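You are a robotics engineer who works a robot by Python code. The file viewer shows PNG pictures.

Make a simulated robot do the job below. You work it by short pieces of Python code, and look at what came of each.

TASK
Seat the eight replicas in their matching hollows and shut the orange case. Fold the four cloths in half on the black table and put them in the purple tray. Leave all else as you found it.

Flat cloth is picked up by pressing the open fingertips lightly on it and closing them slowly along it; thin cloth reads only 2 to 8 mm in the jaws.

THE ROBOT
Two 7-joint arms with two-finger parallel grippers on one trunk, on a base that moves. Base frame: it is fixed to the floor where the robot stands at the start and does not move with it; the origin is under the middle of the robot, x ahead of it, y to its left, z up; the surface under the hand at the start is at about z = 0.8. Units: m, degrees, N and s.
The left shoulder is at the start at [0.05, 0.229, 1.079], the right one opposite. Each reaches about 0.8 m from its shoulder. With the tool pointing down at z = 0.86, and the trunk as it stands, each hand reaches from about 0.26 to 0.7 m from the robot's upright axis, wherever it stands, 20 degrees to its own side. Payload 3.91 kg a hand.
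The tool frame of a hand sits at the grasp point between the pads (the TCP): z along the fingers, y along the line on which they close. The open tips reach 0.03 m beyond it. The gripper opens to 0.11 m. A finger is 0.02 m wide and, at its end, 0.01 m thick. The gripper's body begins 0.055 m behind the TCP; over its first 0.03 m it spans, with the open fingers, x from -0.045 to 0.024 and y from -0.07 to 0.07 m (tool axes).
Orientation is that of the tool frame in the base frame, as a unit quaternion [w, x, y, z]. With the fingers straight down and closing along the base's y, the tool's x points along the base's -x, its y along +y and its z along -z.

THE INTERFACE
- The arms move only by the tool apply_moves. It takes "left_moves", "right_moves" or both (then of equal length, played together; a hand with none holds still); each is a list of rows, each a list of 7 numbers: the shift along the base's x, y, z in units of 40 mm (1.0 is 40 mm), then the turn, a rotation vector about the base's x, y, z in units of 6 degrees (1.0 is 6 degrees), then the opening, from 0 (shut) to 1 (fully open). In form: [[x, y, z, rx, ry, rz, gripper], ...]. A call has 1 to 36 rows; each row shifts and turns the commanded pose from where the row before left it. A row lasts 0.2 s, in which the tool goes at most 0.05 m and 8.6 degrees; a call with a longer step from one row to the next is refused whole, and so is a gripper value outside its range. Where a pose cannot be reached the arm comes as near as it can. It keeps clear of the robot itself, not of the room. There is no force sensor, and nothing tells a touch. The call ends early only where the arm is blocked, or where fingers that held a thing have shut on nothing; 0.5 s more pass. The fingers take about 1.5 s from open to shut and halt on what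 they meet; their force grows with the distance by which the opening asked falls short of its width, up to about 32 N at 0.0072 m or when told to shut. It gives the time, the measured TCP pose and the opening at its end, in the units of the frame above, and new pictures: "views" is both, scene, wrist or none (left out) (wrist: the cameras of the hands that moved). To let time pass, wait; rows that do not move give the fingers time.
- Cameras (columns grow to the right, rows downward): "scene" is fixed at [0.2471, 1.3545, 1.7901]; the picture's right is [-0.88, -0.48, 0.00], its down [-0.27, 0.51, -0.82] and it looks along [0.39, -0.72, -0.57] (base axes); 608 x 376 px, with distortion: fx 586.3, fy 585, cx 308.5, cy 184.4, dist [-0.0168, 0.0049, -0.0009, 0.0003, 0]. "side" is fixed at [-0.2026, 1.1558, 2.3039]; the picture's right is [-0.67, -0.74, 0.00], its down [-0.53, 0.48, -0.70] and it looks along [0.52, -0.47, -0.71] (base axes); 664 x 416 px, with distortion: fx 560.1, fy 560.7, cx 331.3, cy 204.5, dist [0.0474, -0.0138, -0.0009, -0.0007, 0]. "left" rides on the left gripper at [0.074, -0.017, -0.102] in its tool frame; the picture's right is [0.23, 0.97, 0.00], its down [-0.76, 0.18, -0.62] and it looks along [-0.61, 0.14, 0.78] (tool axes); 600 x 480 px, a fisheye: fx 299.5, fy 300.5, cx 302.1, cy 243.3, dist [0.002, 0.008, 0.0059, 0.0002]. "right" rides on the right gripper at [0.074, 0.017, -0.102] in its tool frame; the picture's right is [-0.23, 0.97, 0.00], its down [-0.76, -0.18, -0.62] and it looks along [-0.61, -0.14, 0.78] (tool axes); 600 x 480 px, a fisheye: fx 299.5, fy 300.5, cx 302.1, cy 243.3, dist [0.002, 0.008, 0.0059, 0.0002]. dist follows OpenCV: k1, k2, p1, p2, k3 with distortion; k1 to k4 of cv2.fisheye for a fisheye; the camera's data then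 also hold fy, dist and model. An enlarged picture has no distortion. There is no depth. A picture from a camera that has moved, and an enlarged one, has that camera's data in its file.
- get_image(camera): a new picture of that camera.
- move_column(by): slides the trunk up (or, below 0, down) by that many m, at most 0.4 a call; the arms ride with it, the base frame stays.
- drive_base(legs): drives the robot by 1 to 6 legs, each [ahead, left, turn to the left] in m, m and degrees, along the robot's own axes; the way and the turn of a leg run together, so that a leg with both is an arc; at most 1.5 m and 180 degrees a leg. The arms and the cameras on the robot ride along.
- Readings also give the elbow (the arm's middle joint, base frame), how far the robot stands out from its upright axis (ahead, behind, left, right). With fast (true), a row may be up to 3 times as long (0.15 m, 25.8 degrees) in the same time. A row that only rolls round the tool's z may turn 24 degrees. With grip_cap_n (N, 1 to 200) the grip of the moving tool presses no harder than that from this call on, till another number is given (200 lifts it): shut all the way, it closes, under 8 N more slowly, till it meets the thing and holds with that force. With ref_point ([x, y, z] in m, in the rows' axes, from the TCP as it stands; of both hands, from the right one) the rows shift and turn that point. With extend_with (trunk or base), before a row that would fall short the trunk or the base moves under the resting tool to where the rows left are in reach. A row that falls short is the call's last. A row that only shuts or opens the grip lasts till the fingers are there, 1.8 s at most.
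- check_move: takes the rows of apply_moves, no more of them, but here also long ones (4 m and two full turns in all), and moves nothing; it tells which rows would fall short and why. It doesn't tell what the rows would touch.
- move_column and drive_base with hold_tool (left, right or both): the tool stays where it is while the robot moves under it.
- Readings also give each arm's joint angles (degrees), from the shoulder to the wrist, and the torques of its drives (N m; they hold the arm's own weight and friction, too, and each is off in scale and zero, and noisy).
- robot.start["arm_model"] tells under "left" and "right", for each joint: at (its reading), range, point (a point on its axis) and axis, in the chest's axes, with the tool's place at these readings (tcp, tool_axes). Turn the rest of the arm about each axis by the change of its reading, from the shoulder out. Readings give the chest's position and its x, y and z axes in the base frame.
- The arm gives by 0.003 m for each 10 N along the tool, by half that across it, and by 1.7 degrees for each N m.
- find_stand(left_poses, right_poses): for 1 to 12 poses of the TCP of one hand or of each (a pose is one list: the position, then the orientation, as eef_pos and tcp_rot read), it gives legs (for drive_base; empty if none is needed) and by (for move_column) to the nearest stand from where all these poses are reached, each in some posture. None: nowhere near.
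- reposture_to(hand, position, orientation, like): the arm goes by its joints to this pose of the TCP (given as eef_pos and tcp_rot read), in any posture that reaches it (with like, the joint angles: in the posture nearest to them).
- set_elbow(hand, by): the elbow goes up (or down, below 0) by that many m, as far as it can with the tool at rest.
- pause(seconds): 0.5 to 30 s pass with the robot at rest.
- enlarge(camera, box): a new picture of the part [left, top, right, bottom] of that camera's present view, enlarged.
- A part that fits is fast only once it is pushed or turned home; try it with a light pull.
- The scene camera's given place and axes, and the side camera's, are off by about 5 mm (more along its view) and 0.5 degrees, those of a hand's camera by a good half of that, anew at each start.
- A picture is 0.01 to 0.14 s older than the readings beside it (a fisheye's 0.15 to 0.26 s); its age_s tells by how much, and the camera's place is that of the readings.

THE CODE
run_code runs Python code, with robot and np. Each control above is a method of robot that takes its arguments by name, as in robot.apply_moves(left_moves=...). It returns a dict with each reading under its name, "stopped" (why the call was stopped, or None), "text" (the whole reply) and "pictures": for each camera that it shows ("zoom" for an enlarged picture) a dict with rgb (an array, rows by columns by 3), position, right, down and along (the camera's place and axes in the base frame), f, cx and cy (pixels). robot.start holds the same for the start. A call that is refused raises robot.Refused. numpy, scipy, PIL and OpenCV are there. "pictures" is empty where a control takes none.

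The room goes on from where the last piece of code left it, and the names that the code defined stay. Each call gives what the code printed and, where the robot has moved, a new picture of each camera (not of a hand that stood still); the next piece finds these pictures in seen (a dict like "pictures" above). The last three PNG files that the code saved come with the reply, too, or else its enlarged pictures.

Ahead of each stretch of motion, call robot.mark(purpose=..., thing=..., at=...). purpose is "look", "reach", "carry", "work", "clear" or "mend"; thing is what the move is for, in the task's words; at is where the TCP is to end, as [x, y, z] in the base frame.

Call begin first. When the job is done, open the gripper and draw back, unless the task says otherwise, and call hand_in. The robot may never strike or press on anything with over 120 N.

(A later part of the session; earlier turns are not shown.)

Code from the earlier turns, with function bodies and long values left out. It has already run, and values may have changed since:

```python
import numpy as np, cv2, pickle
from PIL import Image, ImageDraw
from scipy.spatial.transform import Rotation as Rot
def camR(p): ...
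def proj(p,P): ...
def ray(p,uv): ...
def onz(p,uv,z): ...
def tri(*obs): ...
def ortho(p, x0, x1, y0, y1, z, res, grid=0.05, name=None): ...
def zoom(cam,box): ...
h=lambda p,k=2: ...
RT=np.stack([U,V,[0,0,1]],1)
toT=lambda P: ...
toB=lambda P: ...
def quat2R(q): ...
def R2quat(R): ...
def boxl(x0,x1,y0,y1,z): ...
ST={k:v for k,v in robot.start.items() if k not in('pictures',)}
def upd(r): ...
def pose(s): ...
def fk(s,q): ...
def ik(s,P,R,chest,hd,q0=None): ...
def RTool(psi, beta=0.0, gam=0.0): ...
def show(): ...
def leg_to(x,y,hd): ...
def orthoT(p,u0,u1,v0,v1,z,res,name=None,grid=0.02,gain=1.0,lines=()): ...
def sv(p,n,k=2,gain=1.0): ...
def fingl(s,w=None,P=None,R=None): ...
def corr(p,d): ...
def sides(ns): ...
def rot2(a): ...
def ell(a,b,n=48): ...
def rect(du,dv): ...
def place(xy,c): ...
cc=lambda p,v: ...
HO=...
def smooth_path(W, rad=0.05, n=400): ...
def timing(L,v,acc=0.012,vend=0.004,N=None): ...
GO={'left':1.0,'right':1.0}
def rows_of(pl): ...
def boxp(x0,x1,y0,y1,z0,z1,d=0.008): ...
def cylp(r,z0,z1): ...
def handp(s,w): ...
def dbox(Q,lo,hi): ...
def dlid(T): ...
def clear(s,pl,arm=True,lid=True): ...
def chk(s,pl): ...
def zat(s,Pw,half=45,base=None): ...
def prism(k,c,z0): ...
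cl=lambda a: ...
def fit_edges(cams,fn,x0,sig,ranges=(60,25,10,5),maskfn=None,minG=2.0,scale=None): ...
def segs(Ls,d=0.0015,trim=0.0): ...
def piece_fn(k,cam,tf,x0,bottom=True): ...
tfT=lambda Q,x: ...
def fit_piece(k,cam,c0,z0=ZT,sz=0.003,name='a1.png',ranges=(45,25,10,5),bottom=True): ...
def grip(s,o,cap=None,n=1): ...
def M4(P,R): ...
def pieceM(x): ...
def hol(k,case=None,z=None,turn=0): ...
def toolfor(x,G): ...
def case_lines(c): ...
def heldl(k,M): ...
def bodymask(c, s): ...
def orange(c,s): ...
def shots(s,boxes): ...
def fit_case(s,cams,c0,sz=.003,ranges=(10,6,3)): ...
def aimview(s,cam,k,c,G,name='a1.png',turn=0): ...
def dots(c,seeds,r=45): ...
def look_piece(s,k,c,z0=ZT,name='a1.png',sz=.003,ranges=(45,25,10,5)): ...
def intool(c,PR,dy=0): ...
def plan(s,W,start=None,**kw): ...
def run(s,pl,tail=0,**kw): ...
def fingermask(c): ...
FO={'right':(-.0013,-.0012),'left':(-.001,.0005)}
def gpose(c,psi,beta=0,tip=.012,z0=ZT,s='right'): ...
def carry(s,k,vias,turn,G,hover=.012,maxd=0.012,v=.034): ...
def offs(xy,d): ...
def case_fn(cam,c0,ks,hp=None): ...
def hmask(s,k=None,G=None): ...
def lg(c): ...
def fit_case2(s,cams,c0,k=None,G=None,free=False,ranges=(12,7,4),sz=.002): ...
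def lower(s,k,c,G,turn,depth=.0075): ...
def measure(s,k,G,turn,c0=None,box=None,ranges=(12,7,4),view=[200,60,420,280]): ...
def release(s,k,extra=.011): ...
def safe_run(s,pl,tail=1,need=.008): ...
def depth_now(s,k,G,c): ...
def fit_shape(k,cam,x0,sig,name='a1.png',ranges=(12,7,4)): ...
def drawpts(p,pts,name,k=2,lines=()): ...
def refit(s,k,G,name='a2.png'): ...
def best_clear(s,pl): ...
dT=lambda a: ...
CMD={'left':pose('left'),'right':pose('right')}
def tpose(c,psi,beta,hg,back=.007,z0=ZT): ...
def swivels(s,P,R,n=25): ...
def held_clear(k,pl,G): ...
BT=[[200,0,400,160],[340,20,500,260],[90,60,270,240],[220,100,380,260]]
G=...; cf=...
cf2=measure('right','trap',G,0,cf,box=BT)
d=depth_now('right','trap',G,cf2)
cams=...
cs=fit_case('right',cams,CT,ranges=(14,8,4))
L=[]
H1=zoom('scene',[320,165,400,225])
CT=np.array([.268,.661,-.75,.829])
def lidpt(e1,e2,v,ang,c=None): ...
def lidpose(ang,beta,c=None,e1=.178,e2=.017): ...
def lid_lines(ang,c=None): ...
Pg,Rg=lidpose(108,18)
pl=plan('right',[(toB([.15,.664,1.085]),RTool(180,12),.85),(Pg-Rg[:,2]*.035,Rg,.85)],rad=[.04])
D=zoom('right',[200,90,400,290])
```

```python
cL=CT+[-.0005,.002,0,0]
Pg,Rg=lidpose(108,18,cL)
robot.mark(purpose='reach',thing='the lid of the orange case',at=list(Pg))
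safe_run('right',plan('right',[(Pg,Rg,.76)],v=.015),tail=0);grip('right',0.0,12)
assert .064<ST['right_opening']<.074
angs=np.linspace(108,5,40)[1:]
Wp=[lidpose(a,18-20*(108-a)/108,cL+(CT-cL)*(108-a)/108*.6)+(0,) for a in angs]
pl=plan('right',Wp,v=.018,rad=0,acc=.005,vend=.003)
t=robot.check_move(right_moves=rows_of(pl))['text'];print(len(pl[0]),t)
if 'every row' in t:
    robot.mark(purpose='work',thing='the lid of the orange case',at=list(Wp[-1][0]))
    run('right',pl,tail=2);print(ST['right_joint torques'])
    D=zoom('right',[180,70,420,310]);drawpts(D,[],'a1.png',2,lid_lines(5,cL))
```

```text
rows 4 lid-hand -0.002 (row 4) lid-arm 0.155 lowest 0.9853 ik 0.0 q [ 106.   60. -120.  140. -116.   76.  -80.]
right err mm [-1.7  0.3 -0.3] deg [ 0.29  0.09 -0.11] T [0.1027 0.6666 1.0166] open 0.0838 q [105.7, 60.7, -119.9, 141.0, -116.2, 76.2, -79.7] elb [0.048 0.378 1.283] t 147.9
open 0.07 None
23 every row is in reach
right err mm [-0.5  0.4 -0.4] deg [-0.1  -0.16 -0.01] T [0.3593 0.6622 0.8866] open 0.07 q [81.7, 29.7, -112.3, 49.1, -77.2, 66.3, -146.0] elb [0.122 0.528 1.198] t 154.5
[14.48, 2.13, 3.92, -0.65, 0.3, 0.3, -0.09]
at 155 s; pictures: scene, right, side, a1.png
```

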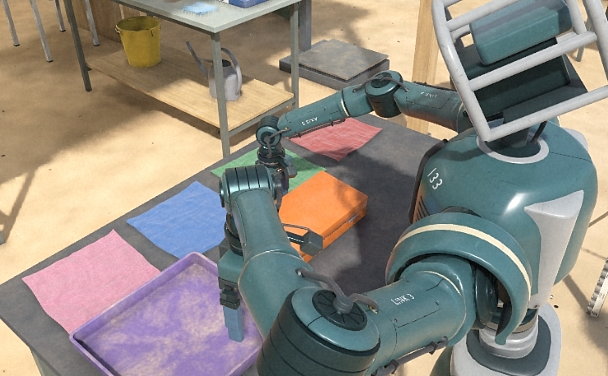

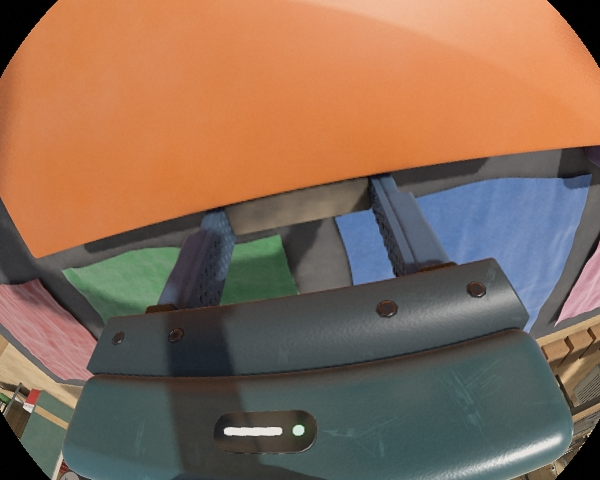

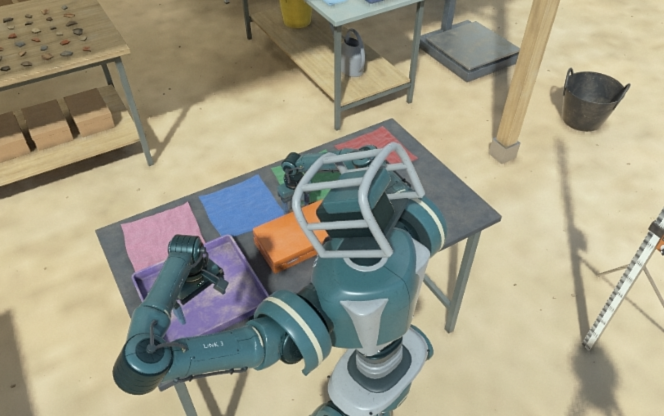

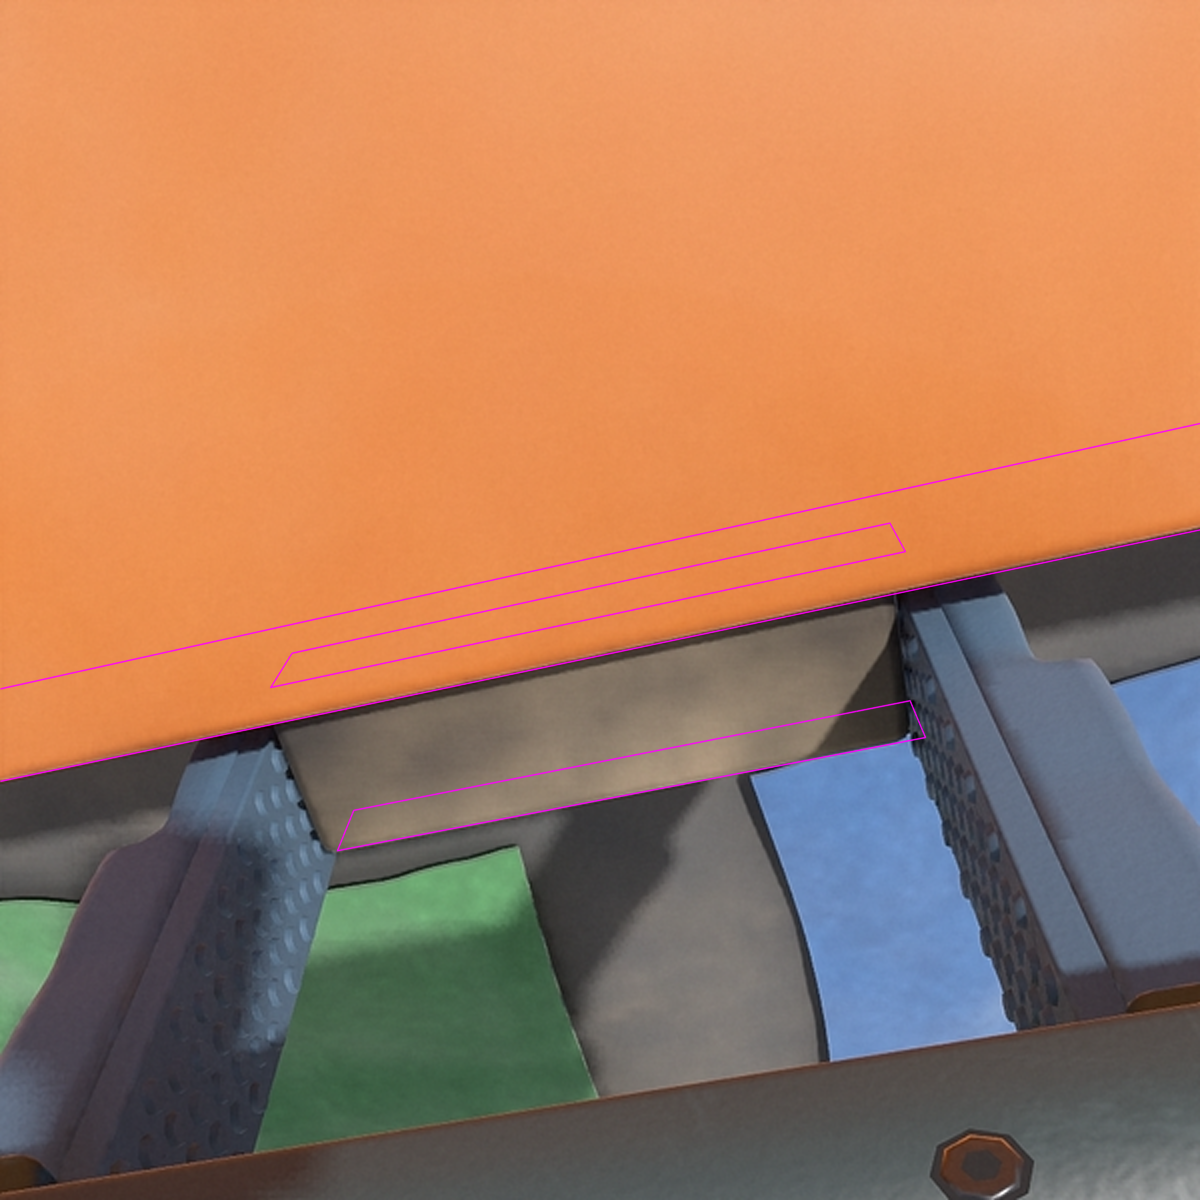

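```python
cE=cL+(CT-cL)*.6
Wp=[lidpose(a,-1.1,cE)+(0,) for a in (2.5,0,-.9)]
robot.mark(purpose='work',thing='the lid of the orange case',at=list(Wp[-1][0]))
run('right',plan('right',Wp,v=.005,rad=0,vend=.002),tail=2,grip_cap_n=30);print(ST['right_joint torques'])
D=zoom('right',[180,70,420,310]);drawpts(D,[],'a1.png',2,lid_lines(0,cE))
sv(zoom('scene',[305,170,385,240]),'a2.png',2);sv(zoom('side',[240,205,320,285]),'a3.png',2)
```

```text
right err mm [-0.8  0.4  6. ] deg [-0.06  0.62 -0.12] T [0.3615 0.6622 0.8747] open 0.0696 q [79.4, 27.3, -111.4, 43.6, -76.1, 66.7, -148.9] elb [0.122 0.54  1.186] t 155.8
[10.33, 0.82, 1.91, -0.44, 0.05, -0.72, -0.01]
at 156 s; pictures: scene, right, side, a1.png, a2.png, a3.png
```

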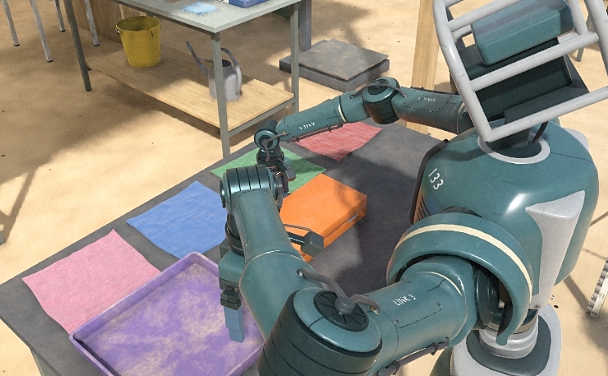

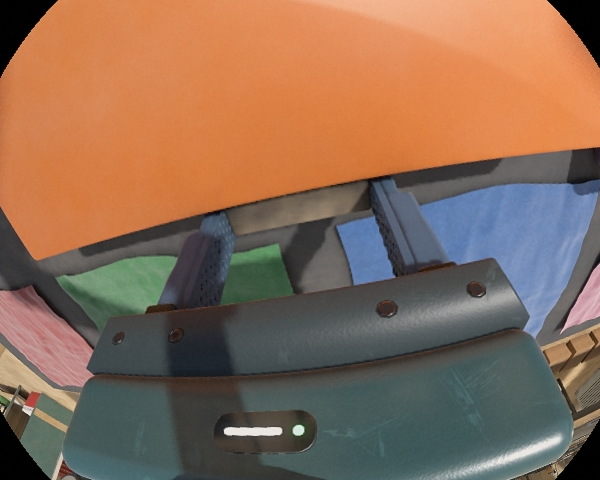

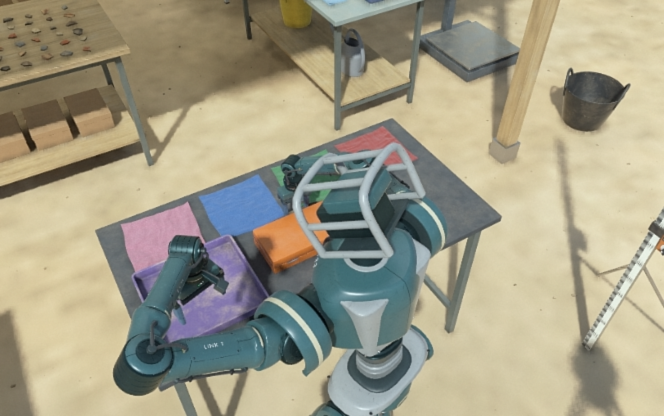

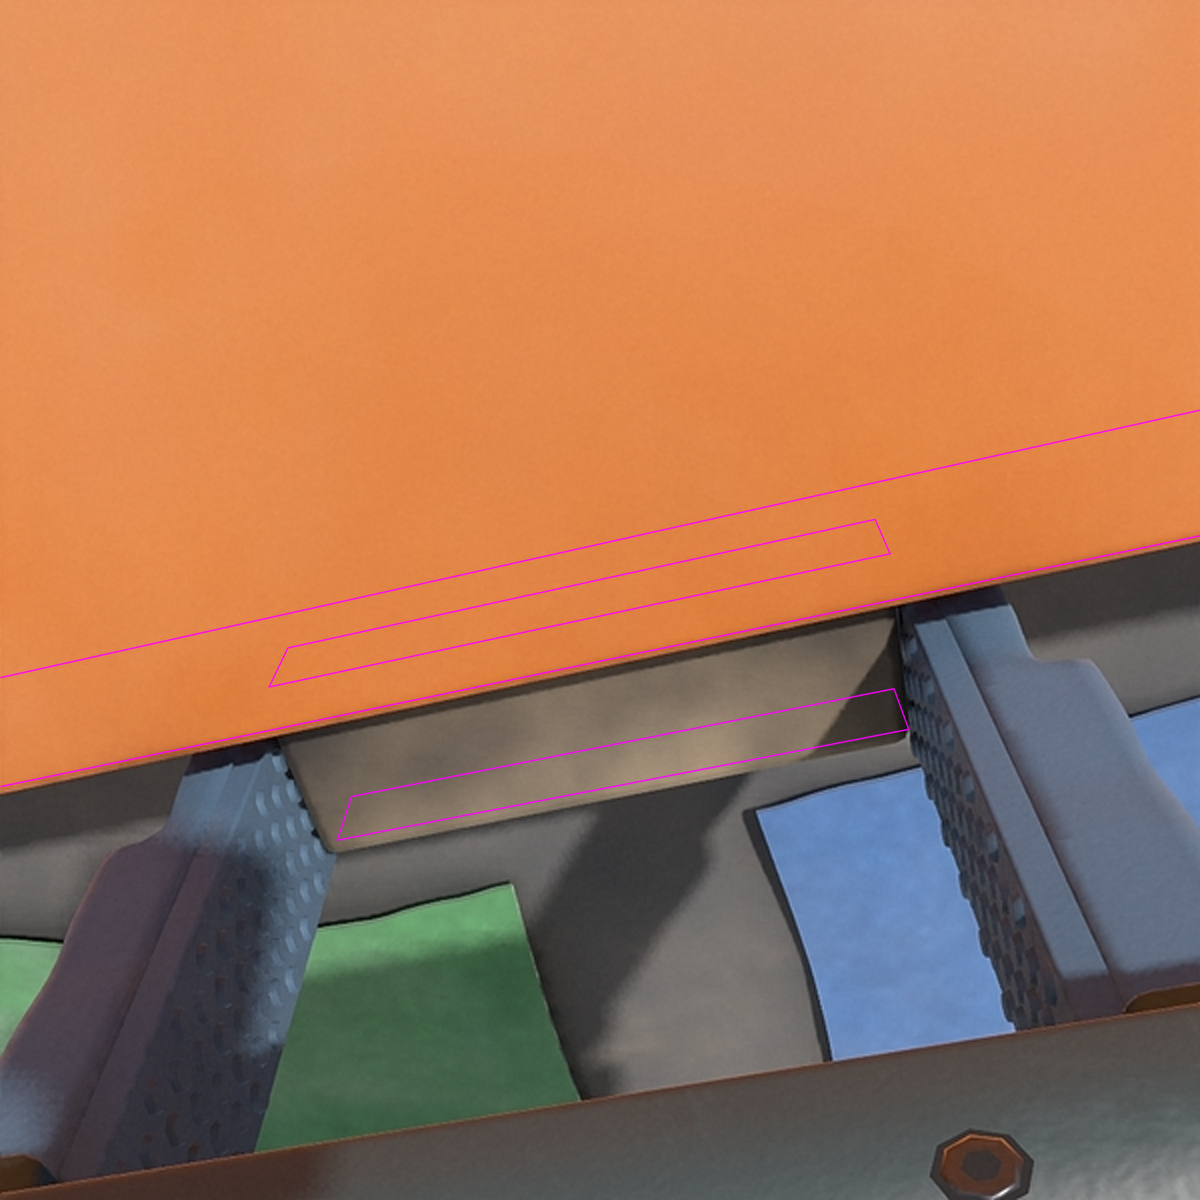

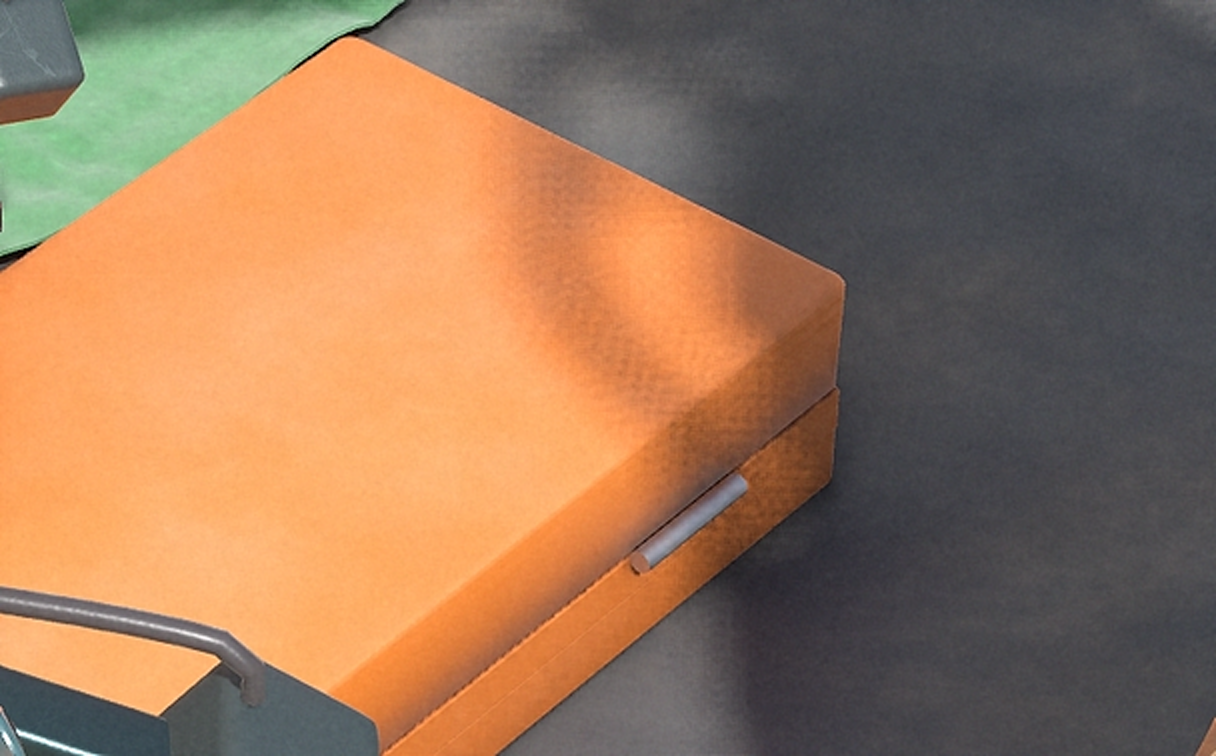

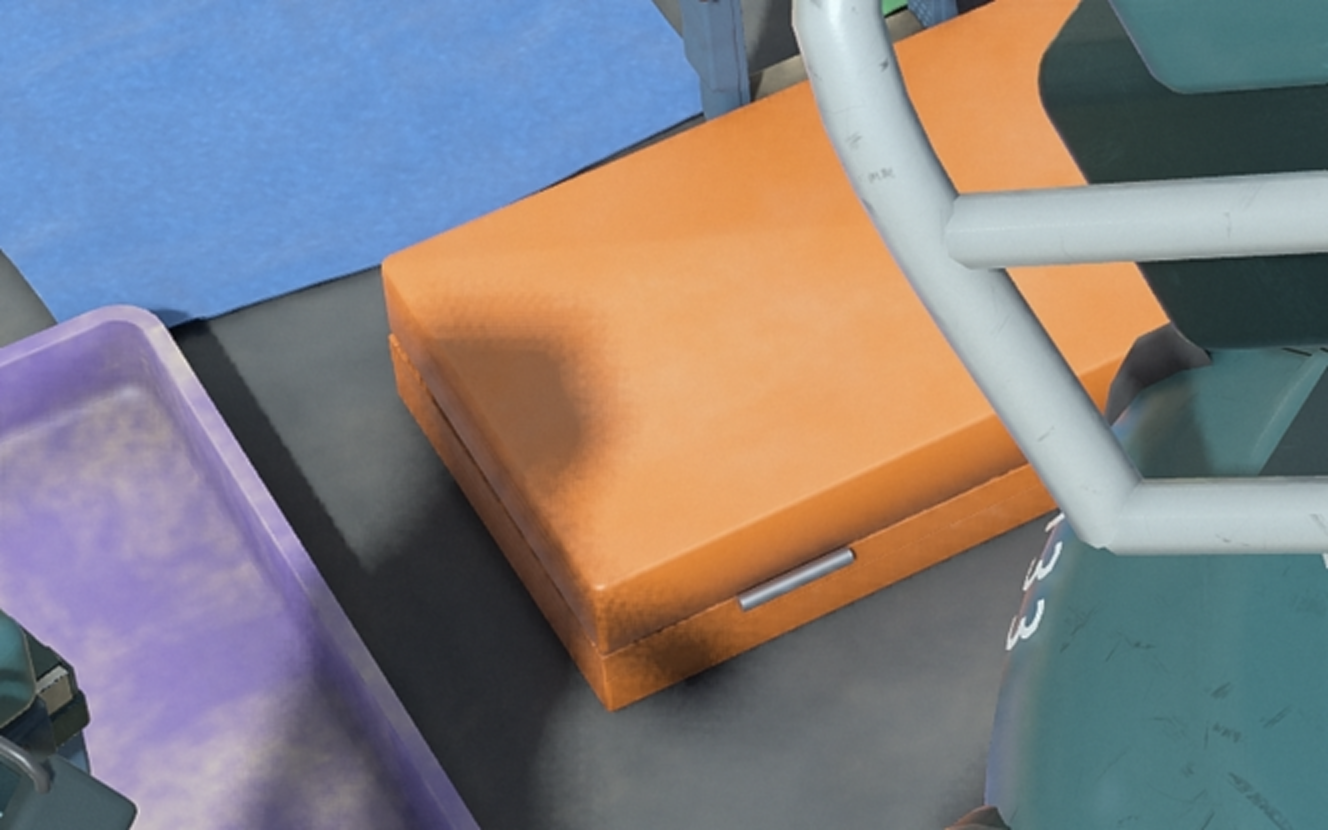

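```python
Q=np.array([lidpt(0,0,.18,0),lidpt(.164,0,.18,0),lidpt(.164,.033,.18,0),lidpt(0,-.028,.18,0)])
Dl=zat('left',Q,40);drawpts(Dl,[],'a1.png',2)
sv(zoom('side',[248,222,292,276]),'a2.png',2)
```

```text
at 156 s; pictures: a1.png, a2.png
```

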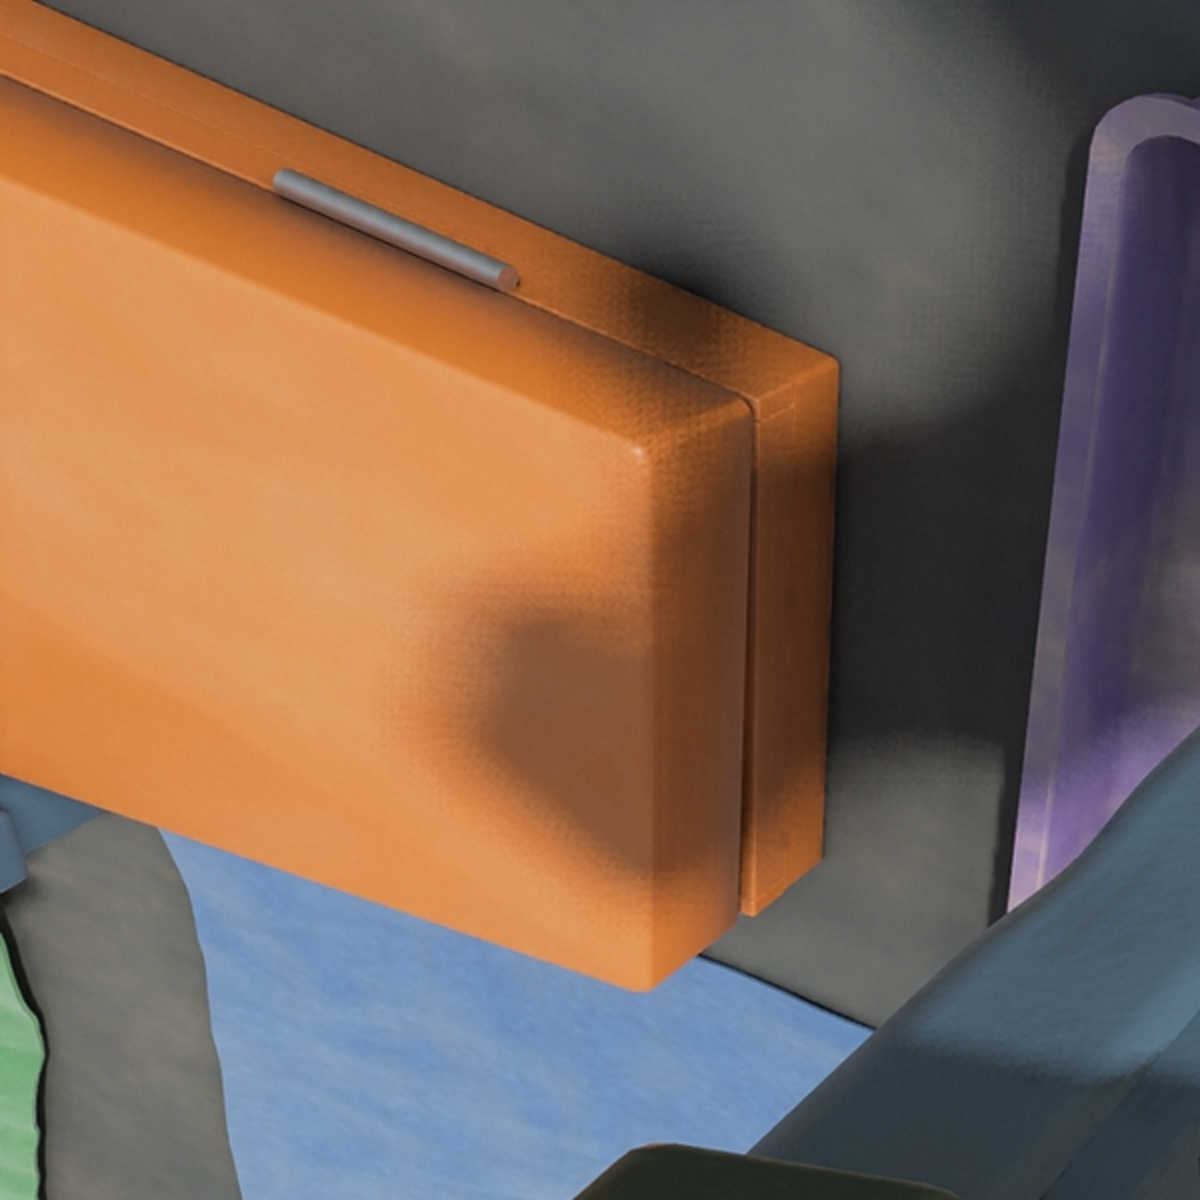

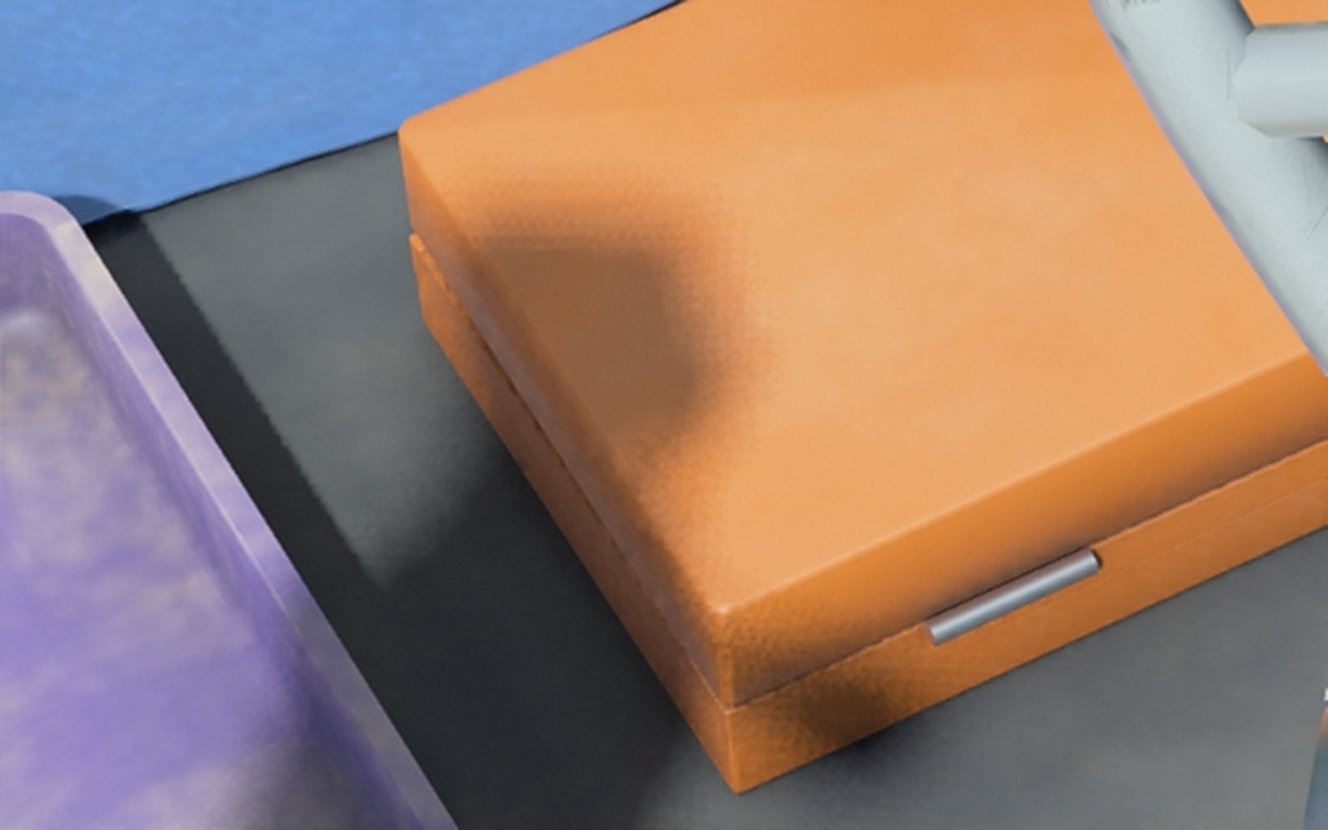

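```python
P,R=CMD['right']
robot.mark(purpose='work',thing='the lid of the orange case',at=list(P-[0,0,.006]))
run('right',plan('right',[(P-[0,0,.006],R,0)],N=3),tail=2);print(ST['right_joint torques'])
Dl=zat('left',Q,40);drawpts(Dl,[],'a1.png',2)
```

```text
right err mm [-0.1  0.7  6.7] deg [-0.04  0.39 -0.12] T [0.3621 0.6625 0.8694] open 0.0696 q [78.7, 26.8, -111.3, 42.6, -76.2, 66.2, -149.3] elb [0.122 0.542 1.182] t 156.9
[9.17, 1.69, 0.59, -0.01, 0.07, -0.26, -0.09]
at 157 s; pictures: scene, right, side, a1.png
```

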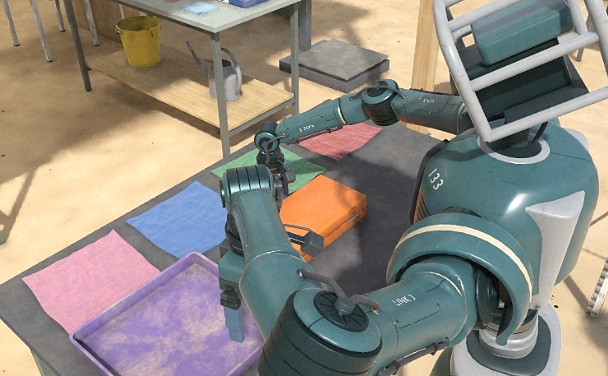

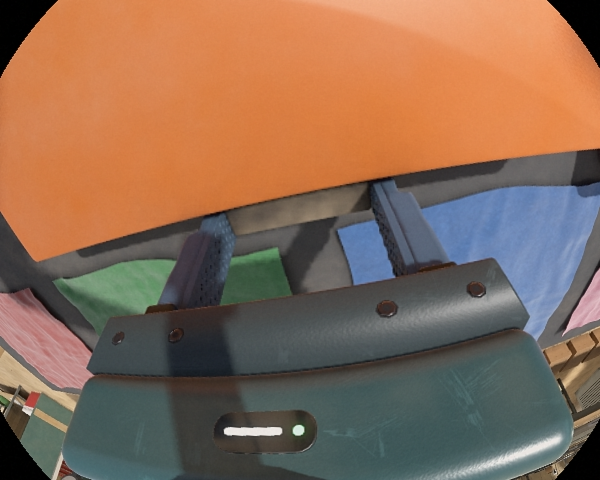

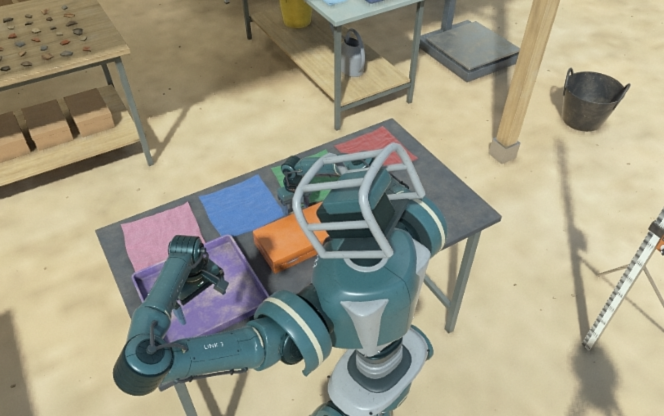

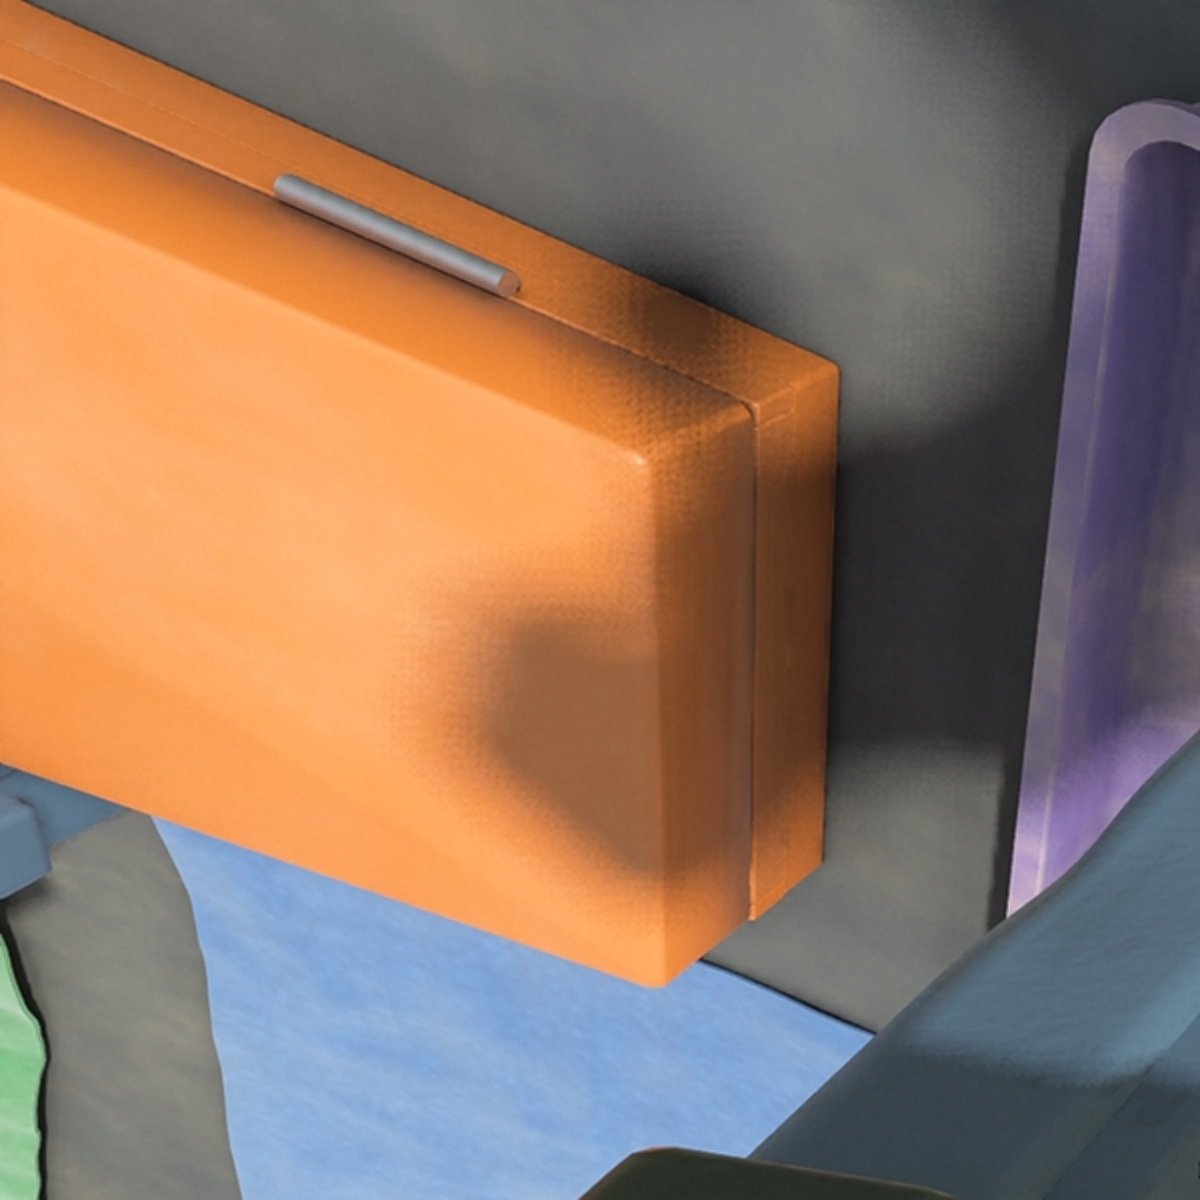

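```python
P,R=CMD['right']
run('right',plan('right',[(P+[0,0,.0088],R,0)],N=2),tail=2);print(ST['right_joint torques'])
Dl=zat('left',Q,40);drawpts(Dl,[],'a1.png',1)
robot.mark(purpose='clear',thing='the lid of the orange case',at=list(P+[0,0,.1]))
grip('right',.8)
Dl=zat('left',Q,40);drawpts(Dl,[],'a2.png',1)
Image.fromarray(np.hstack([np.array(Image.open('a1.png')),np.array(Image.open('a2.png'))])).save('a1.png')
lp=robot.get_image(camera='left')['pictures']['left']
ortho(lp,-0.8,3.2,-0.5,3.6,0.0,0.004,0.5,'a2.png')
sv(zoom('left',[400,140,600,420]),'a3.png',2)
```

```text
right err mm [-0.2  0.7 -2.1] deg [-0.14  0.27 -0.12] T [0.362  0.6625 0.8694] open 0.0696 q [79.1, 27.5, -111.5, 44.2, -76.6, 65.9, -148.4] elb [0.122 0.539 1.184] t 157.8
[16.41, 2.0, 3.94, -1.38, 0.13, 0.66, -0.04]
open 0.0878 None
at 158 s; pictures: scene, right, side, a1.png, a2.png, a3.png
```

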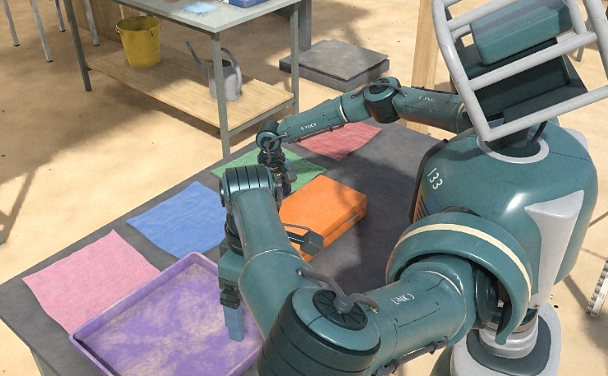

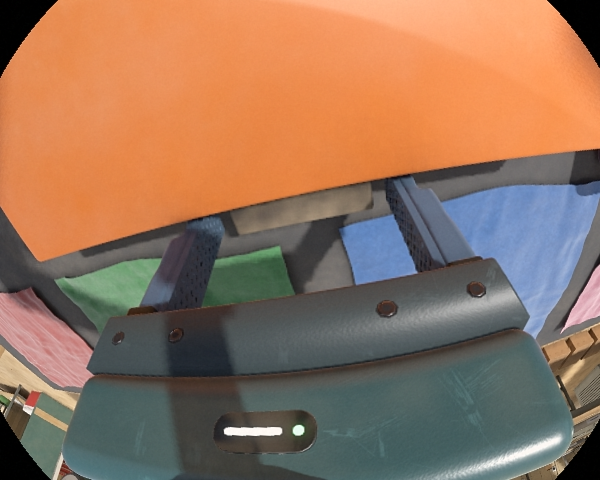

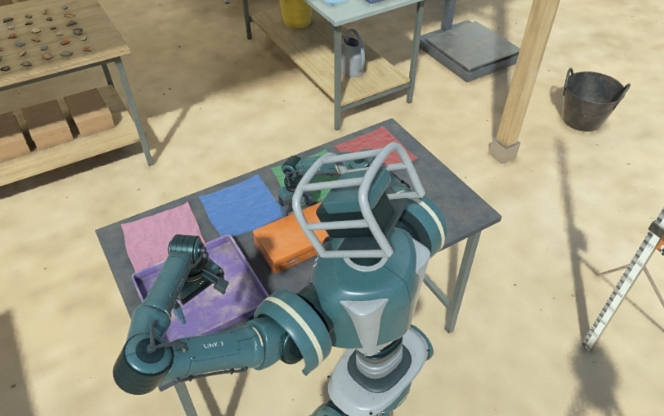

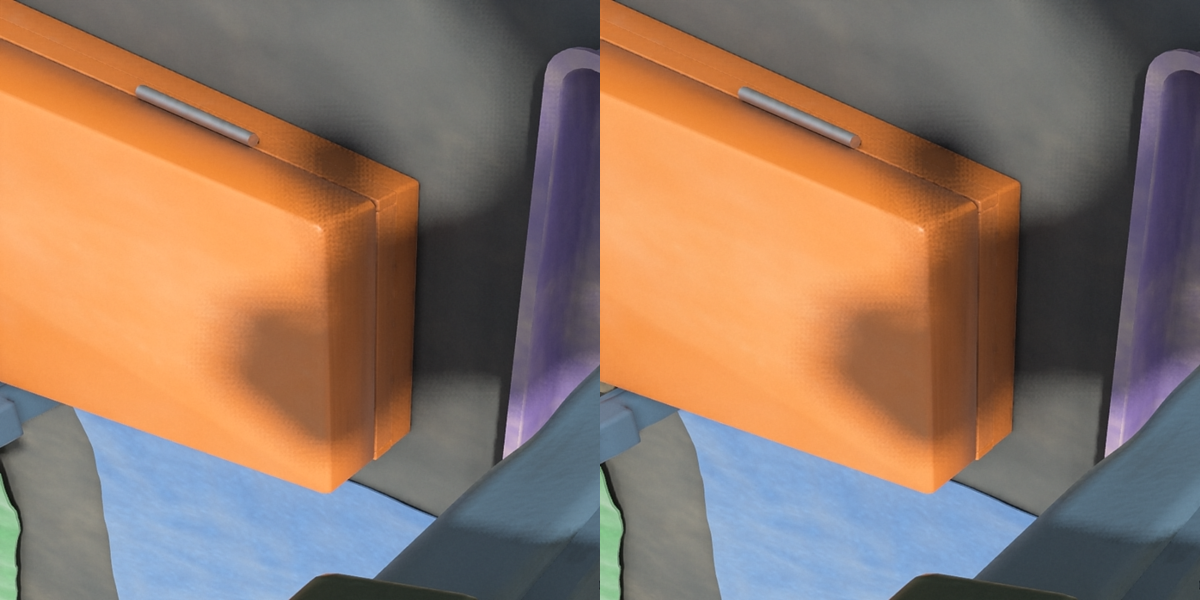

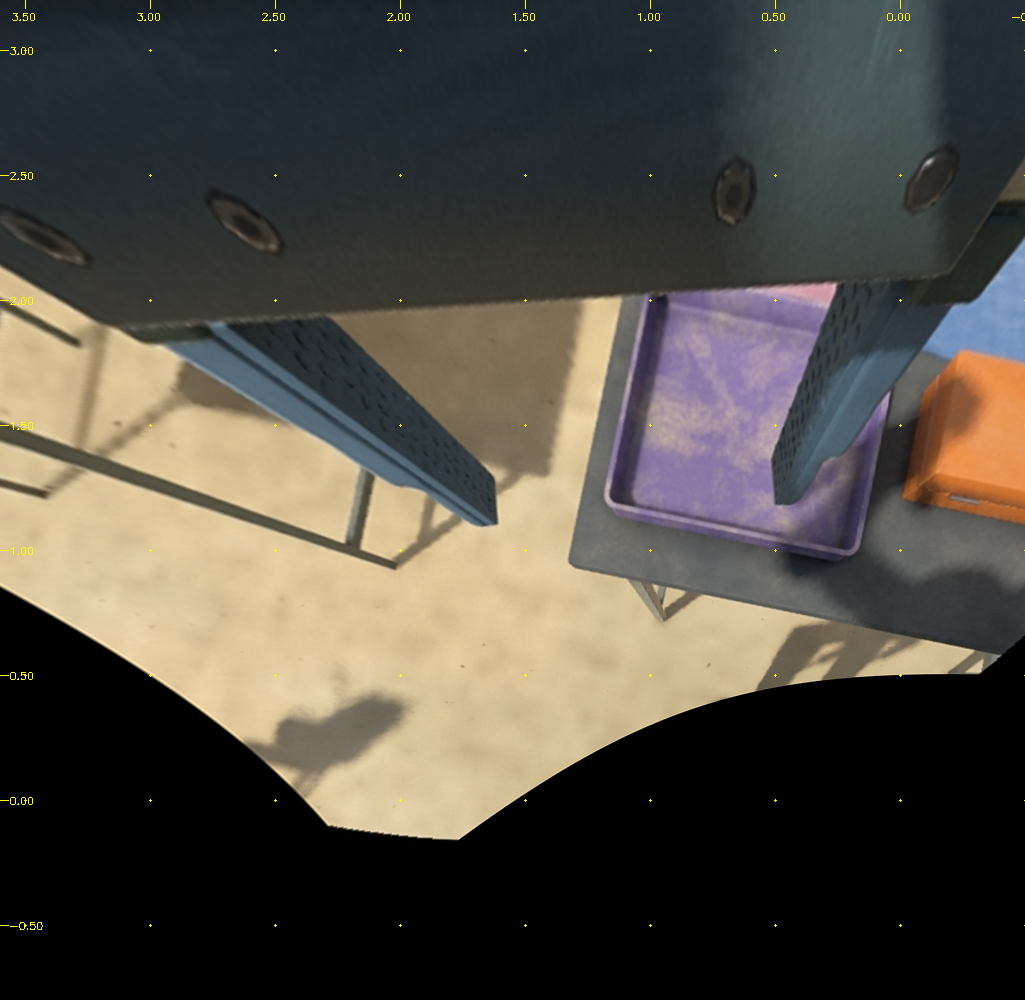

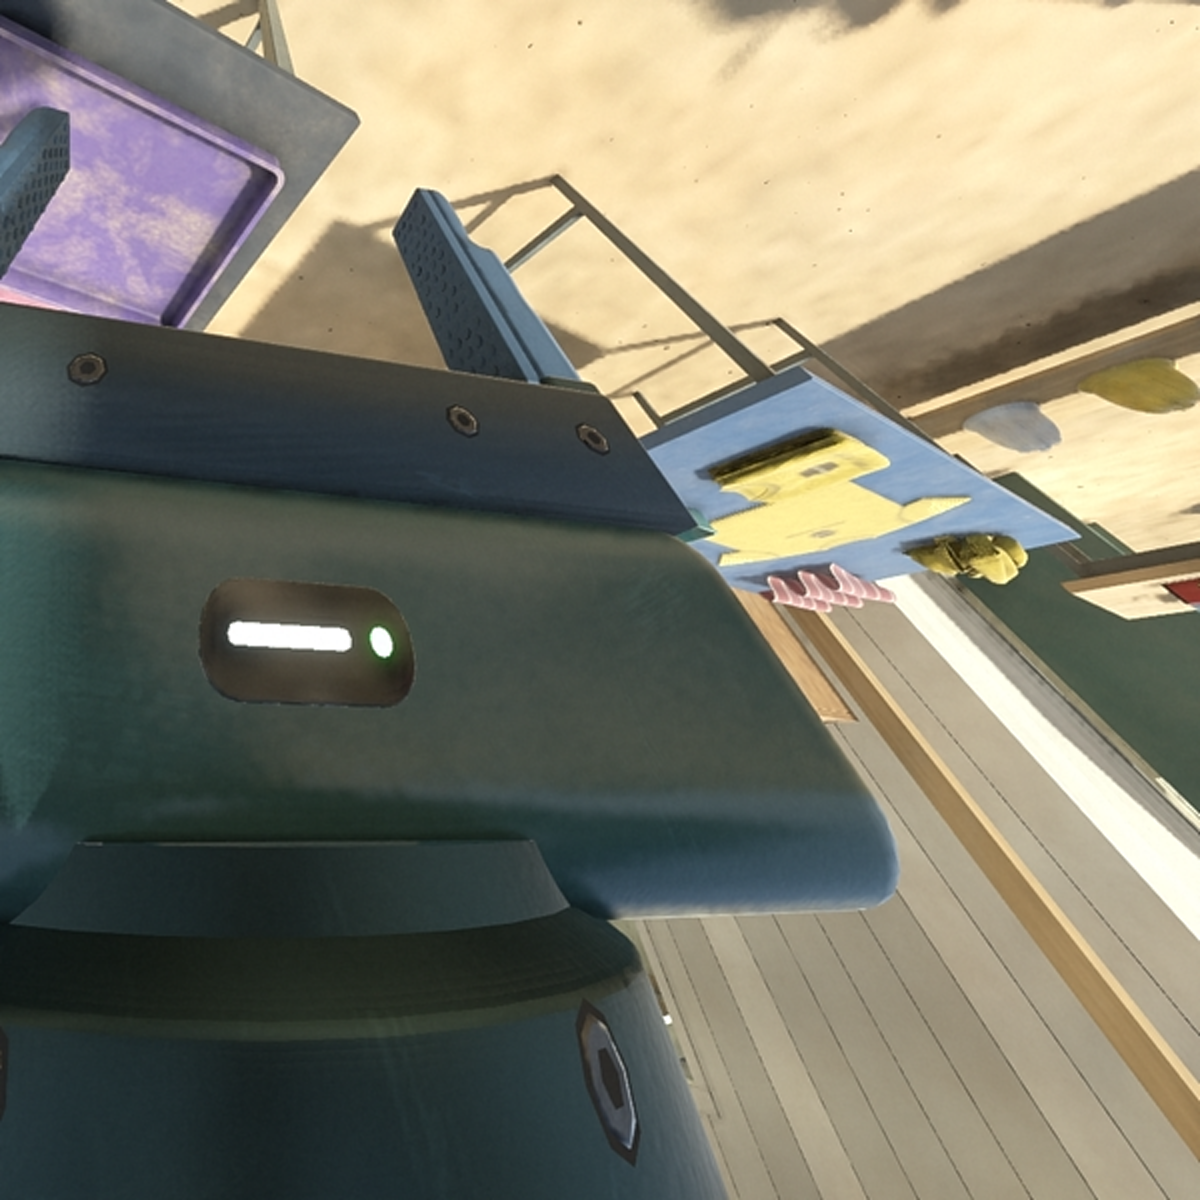

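```python
def chestRT():
    return np.array(ST['chest position']),Rot.from_euler('z',ST['robot x, y, heading'][2],degrees=True).as_matrix()
def relpose(xyz,psi,beta=0,gam=0,ch=None):
    c,Rc=chestRT() if ch is None else ch
    return np.array([c[0],c[1],0])+Rc@np.array(xyz,float),Rc@RT.T@RTool(psi,beta,gam)
c,Rc=chestRT()
for s,sg in(('right',-1),('left',1)):
    for xyz,psi,be,ga in(((.42,.13,1.08),90,0,0),((.405,.11,.83),90,0,0),((.30,.11,.83),90,0,0),((.30,.1,.83),0,0,0),((.70,.1,.95),0,-35,0),((.58,.1,.83),0,-20,0)):
        P,R=relpose([xyz[0],sg*xyz[1],xyz[2]],sg*psi,be,ga);q,e,pts=ik(s,P,R,c,ST['robot x, y, heading'][2],[75,35,-92,100,-100,80,90]);print(s,xyz,psi,q.round(),round(e,1),((pts[3]-[c[0],c[1],0])@Rc).round(2))
P,R=CMD['right']
Pr,Rr=relpose([.42,-.14,1.08],90)
pl=plan('right',[(P+dT([.004,0,.08]),R,.8),(Pr,Rr,.3)],rad=[.04],v=.038)
print(rows_of(pl).__len__());chk('right',pl)
```

```text
right (0.42, 0.13, 1.08) 90 [ 90.  39. -85. 110. -89.  94. 161.] 0.0 [ 0.3  -0.41  1.25]
right (0.405, 0.11, 0.83) 90 [  58.   31.  -90.   96. -120.   77.  158.] 0.0 [ 0.28 -0.37  1.1 ]
right (0.3, 0.11, 0.83) 90 [  48.   37.  -90.  116. -132.   83.  172.] 0.0 [ 0.24 -0.4   1.07]
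right (0.3, 0.1, 0.83) 0 [  63.   34. -107.  115. -126.   73.   91.] 0.0 [ 0.29 -0.38  1.12]
right (0.7, 0.1, 0.95) 0 [  80.   10. -100.   48. -118.   49.   53.] 0.0 [ 0.35 -0.26  1.19]
right (0.58, 0.1, 0.83) 0 [  70.   17. -103.   64. -120.   54.   62.] 0.0 [ 0.33 -0.3   1.14]
left (0.42, 0.13, 1.08) 90 [ 90.  39. -85. 110. -89.  94. 161.] 0.0 [0.3  0.41 1.25]
left (0.405, 0.11, 0.83) 90 [  58.   31.  -90.   96. -120.   77.  158.] 0.0 [0.28 0.37 1.1 ]
left (0.3, 0.11, 0.83) 90 [  48.   37.  -90.  116. -132.   83.  172.] 0.0 [0.24 0.4  1.07]
left (0.3, 0.1, 0.83) 0 [  63.   34. -107.  115. -126.   73.   91.] 0.0 [0.29 0.38 1.12]
left (0.7, 0.1, 0.95) 0 [  80.   10. -100.   48. -118.   49.   53.] 0.0 [0.35 0.26 1.19]
left (0.58, 0.1, 0.83) 0 [  70.   17. -103.   64. -120.   54.   62.] 0.0 [0.33 0.3  1.14]
15
every row is in reach
at 158 s; pictures: scene, side
```

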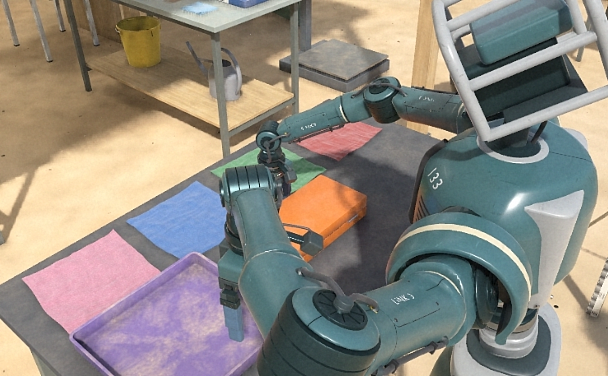

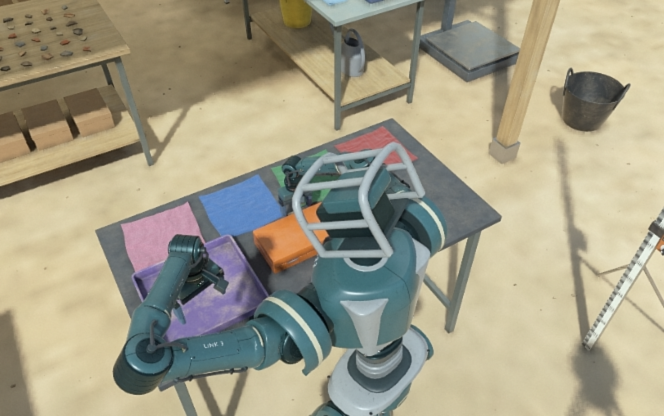

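```python
Pr,Rr=relpose([.42,-.15,1.10],90)
pl=plan('right',[(P+dT([.004,0,.08]),R,.8),(Pr,Rr,.36)],rad=[.04],v=.038)
robot.mark(purpose='clear',thing='the orange case',at=list(Pr))
run('right',pl,grip_cap_n=200)
Pl,Rl=relpose([.42,.15,1.10],90)
q,e,pts=ik('left',Pl,Rl,np.array(ST['chest position']),ST['robot x, y, heading'][2],[90,39,-85,110,-89,94,160]);print(q)
robot.mark(purpose='reach',thing='the four cloths',at=list(Pl))
try:
    r=upd(robot.reposture_to(hand='left',position=[float(a) for a in Pl],orientation=[float(a) for a in R2quat(Rl)],like=[float(a) for a in q]));print(r['stopped'])
except robot.Refused as ex: print('refused',ex)
show();print(ST['stands out'])
```

```text
right err mm [-1.7  0.8 -0.3] deg [ 0.17 -0.38 -0.14] T [0.1558 0.76   1.0997] open 0.0399 q [115.8, 39.5, -113.1, 111.2, -73.9, 77.6, -23.6] elb [0.091 0.471 1.348] t 161.8
[ 91.6407  41.8003 -83.8025 110.4596 -86.281   96.3977 158.9246]
None
left T [0.0798 1.049  1.0999] psi 105.2 z [ 0.003  0.001 -1.   ] open 0.1099 q [89.2, 41.3, -81.5, 110.4, -87.9, 97.6, 159.1] elb [-0.111  1.278  1.249]
right T [0.156  0.7599 1.0994] psi 105.0 z [ 0.006  0.001 -1.   ] open 0.0399 q [115.4, 39.5, -113.2, 111.2, -74.3, 77.3, -23.6] elb [0.091 0.472 1.35 ]
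base [0.3046, 0.5591, 3.7] [-0.2875  0.7937] chest [0.3049, 0.5609, 1.2494] t 167.9 stopped None
[0.49, 0.3, 0.48, 0.48]
at 168 s; pictures: scene, right, left, side
```

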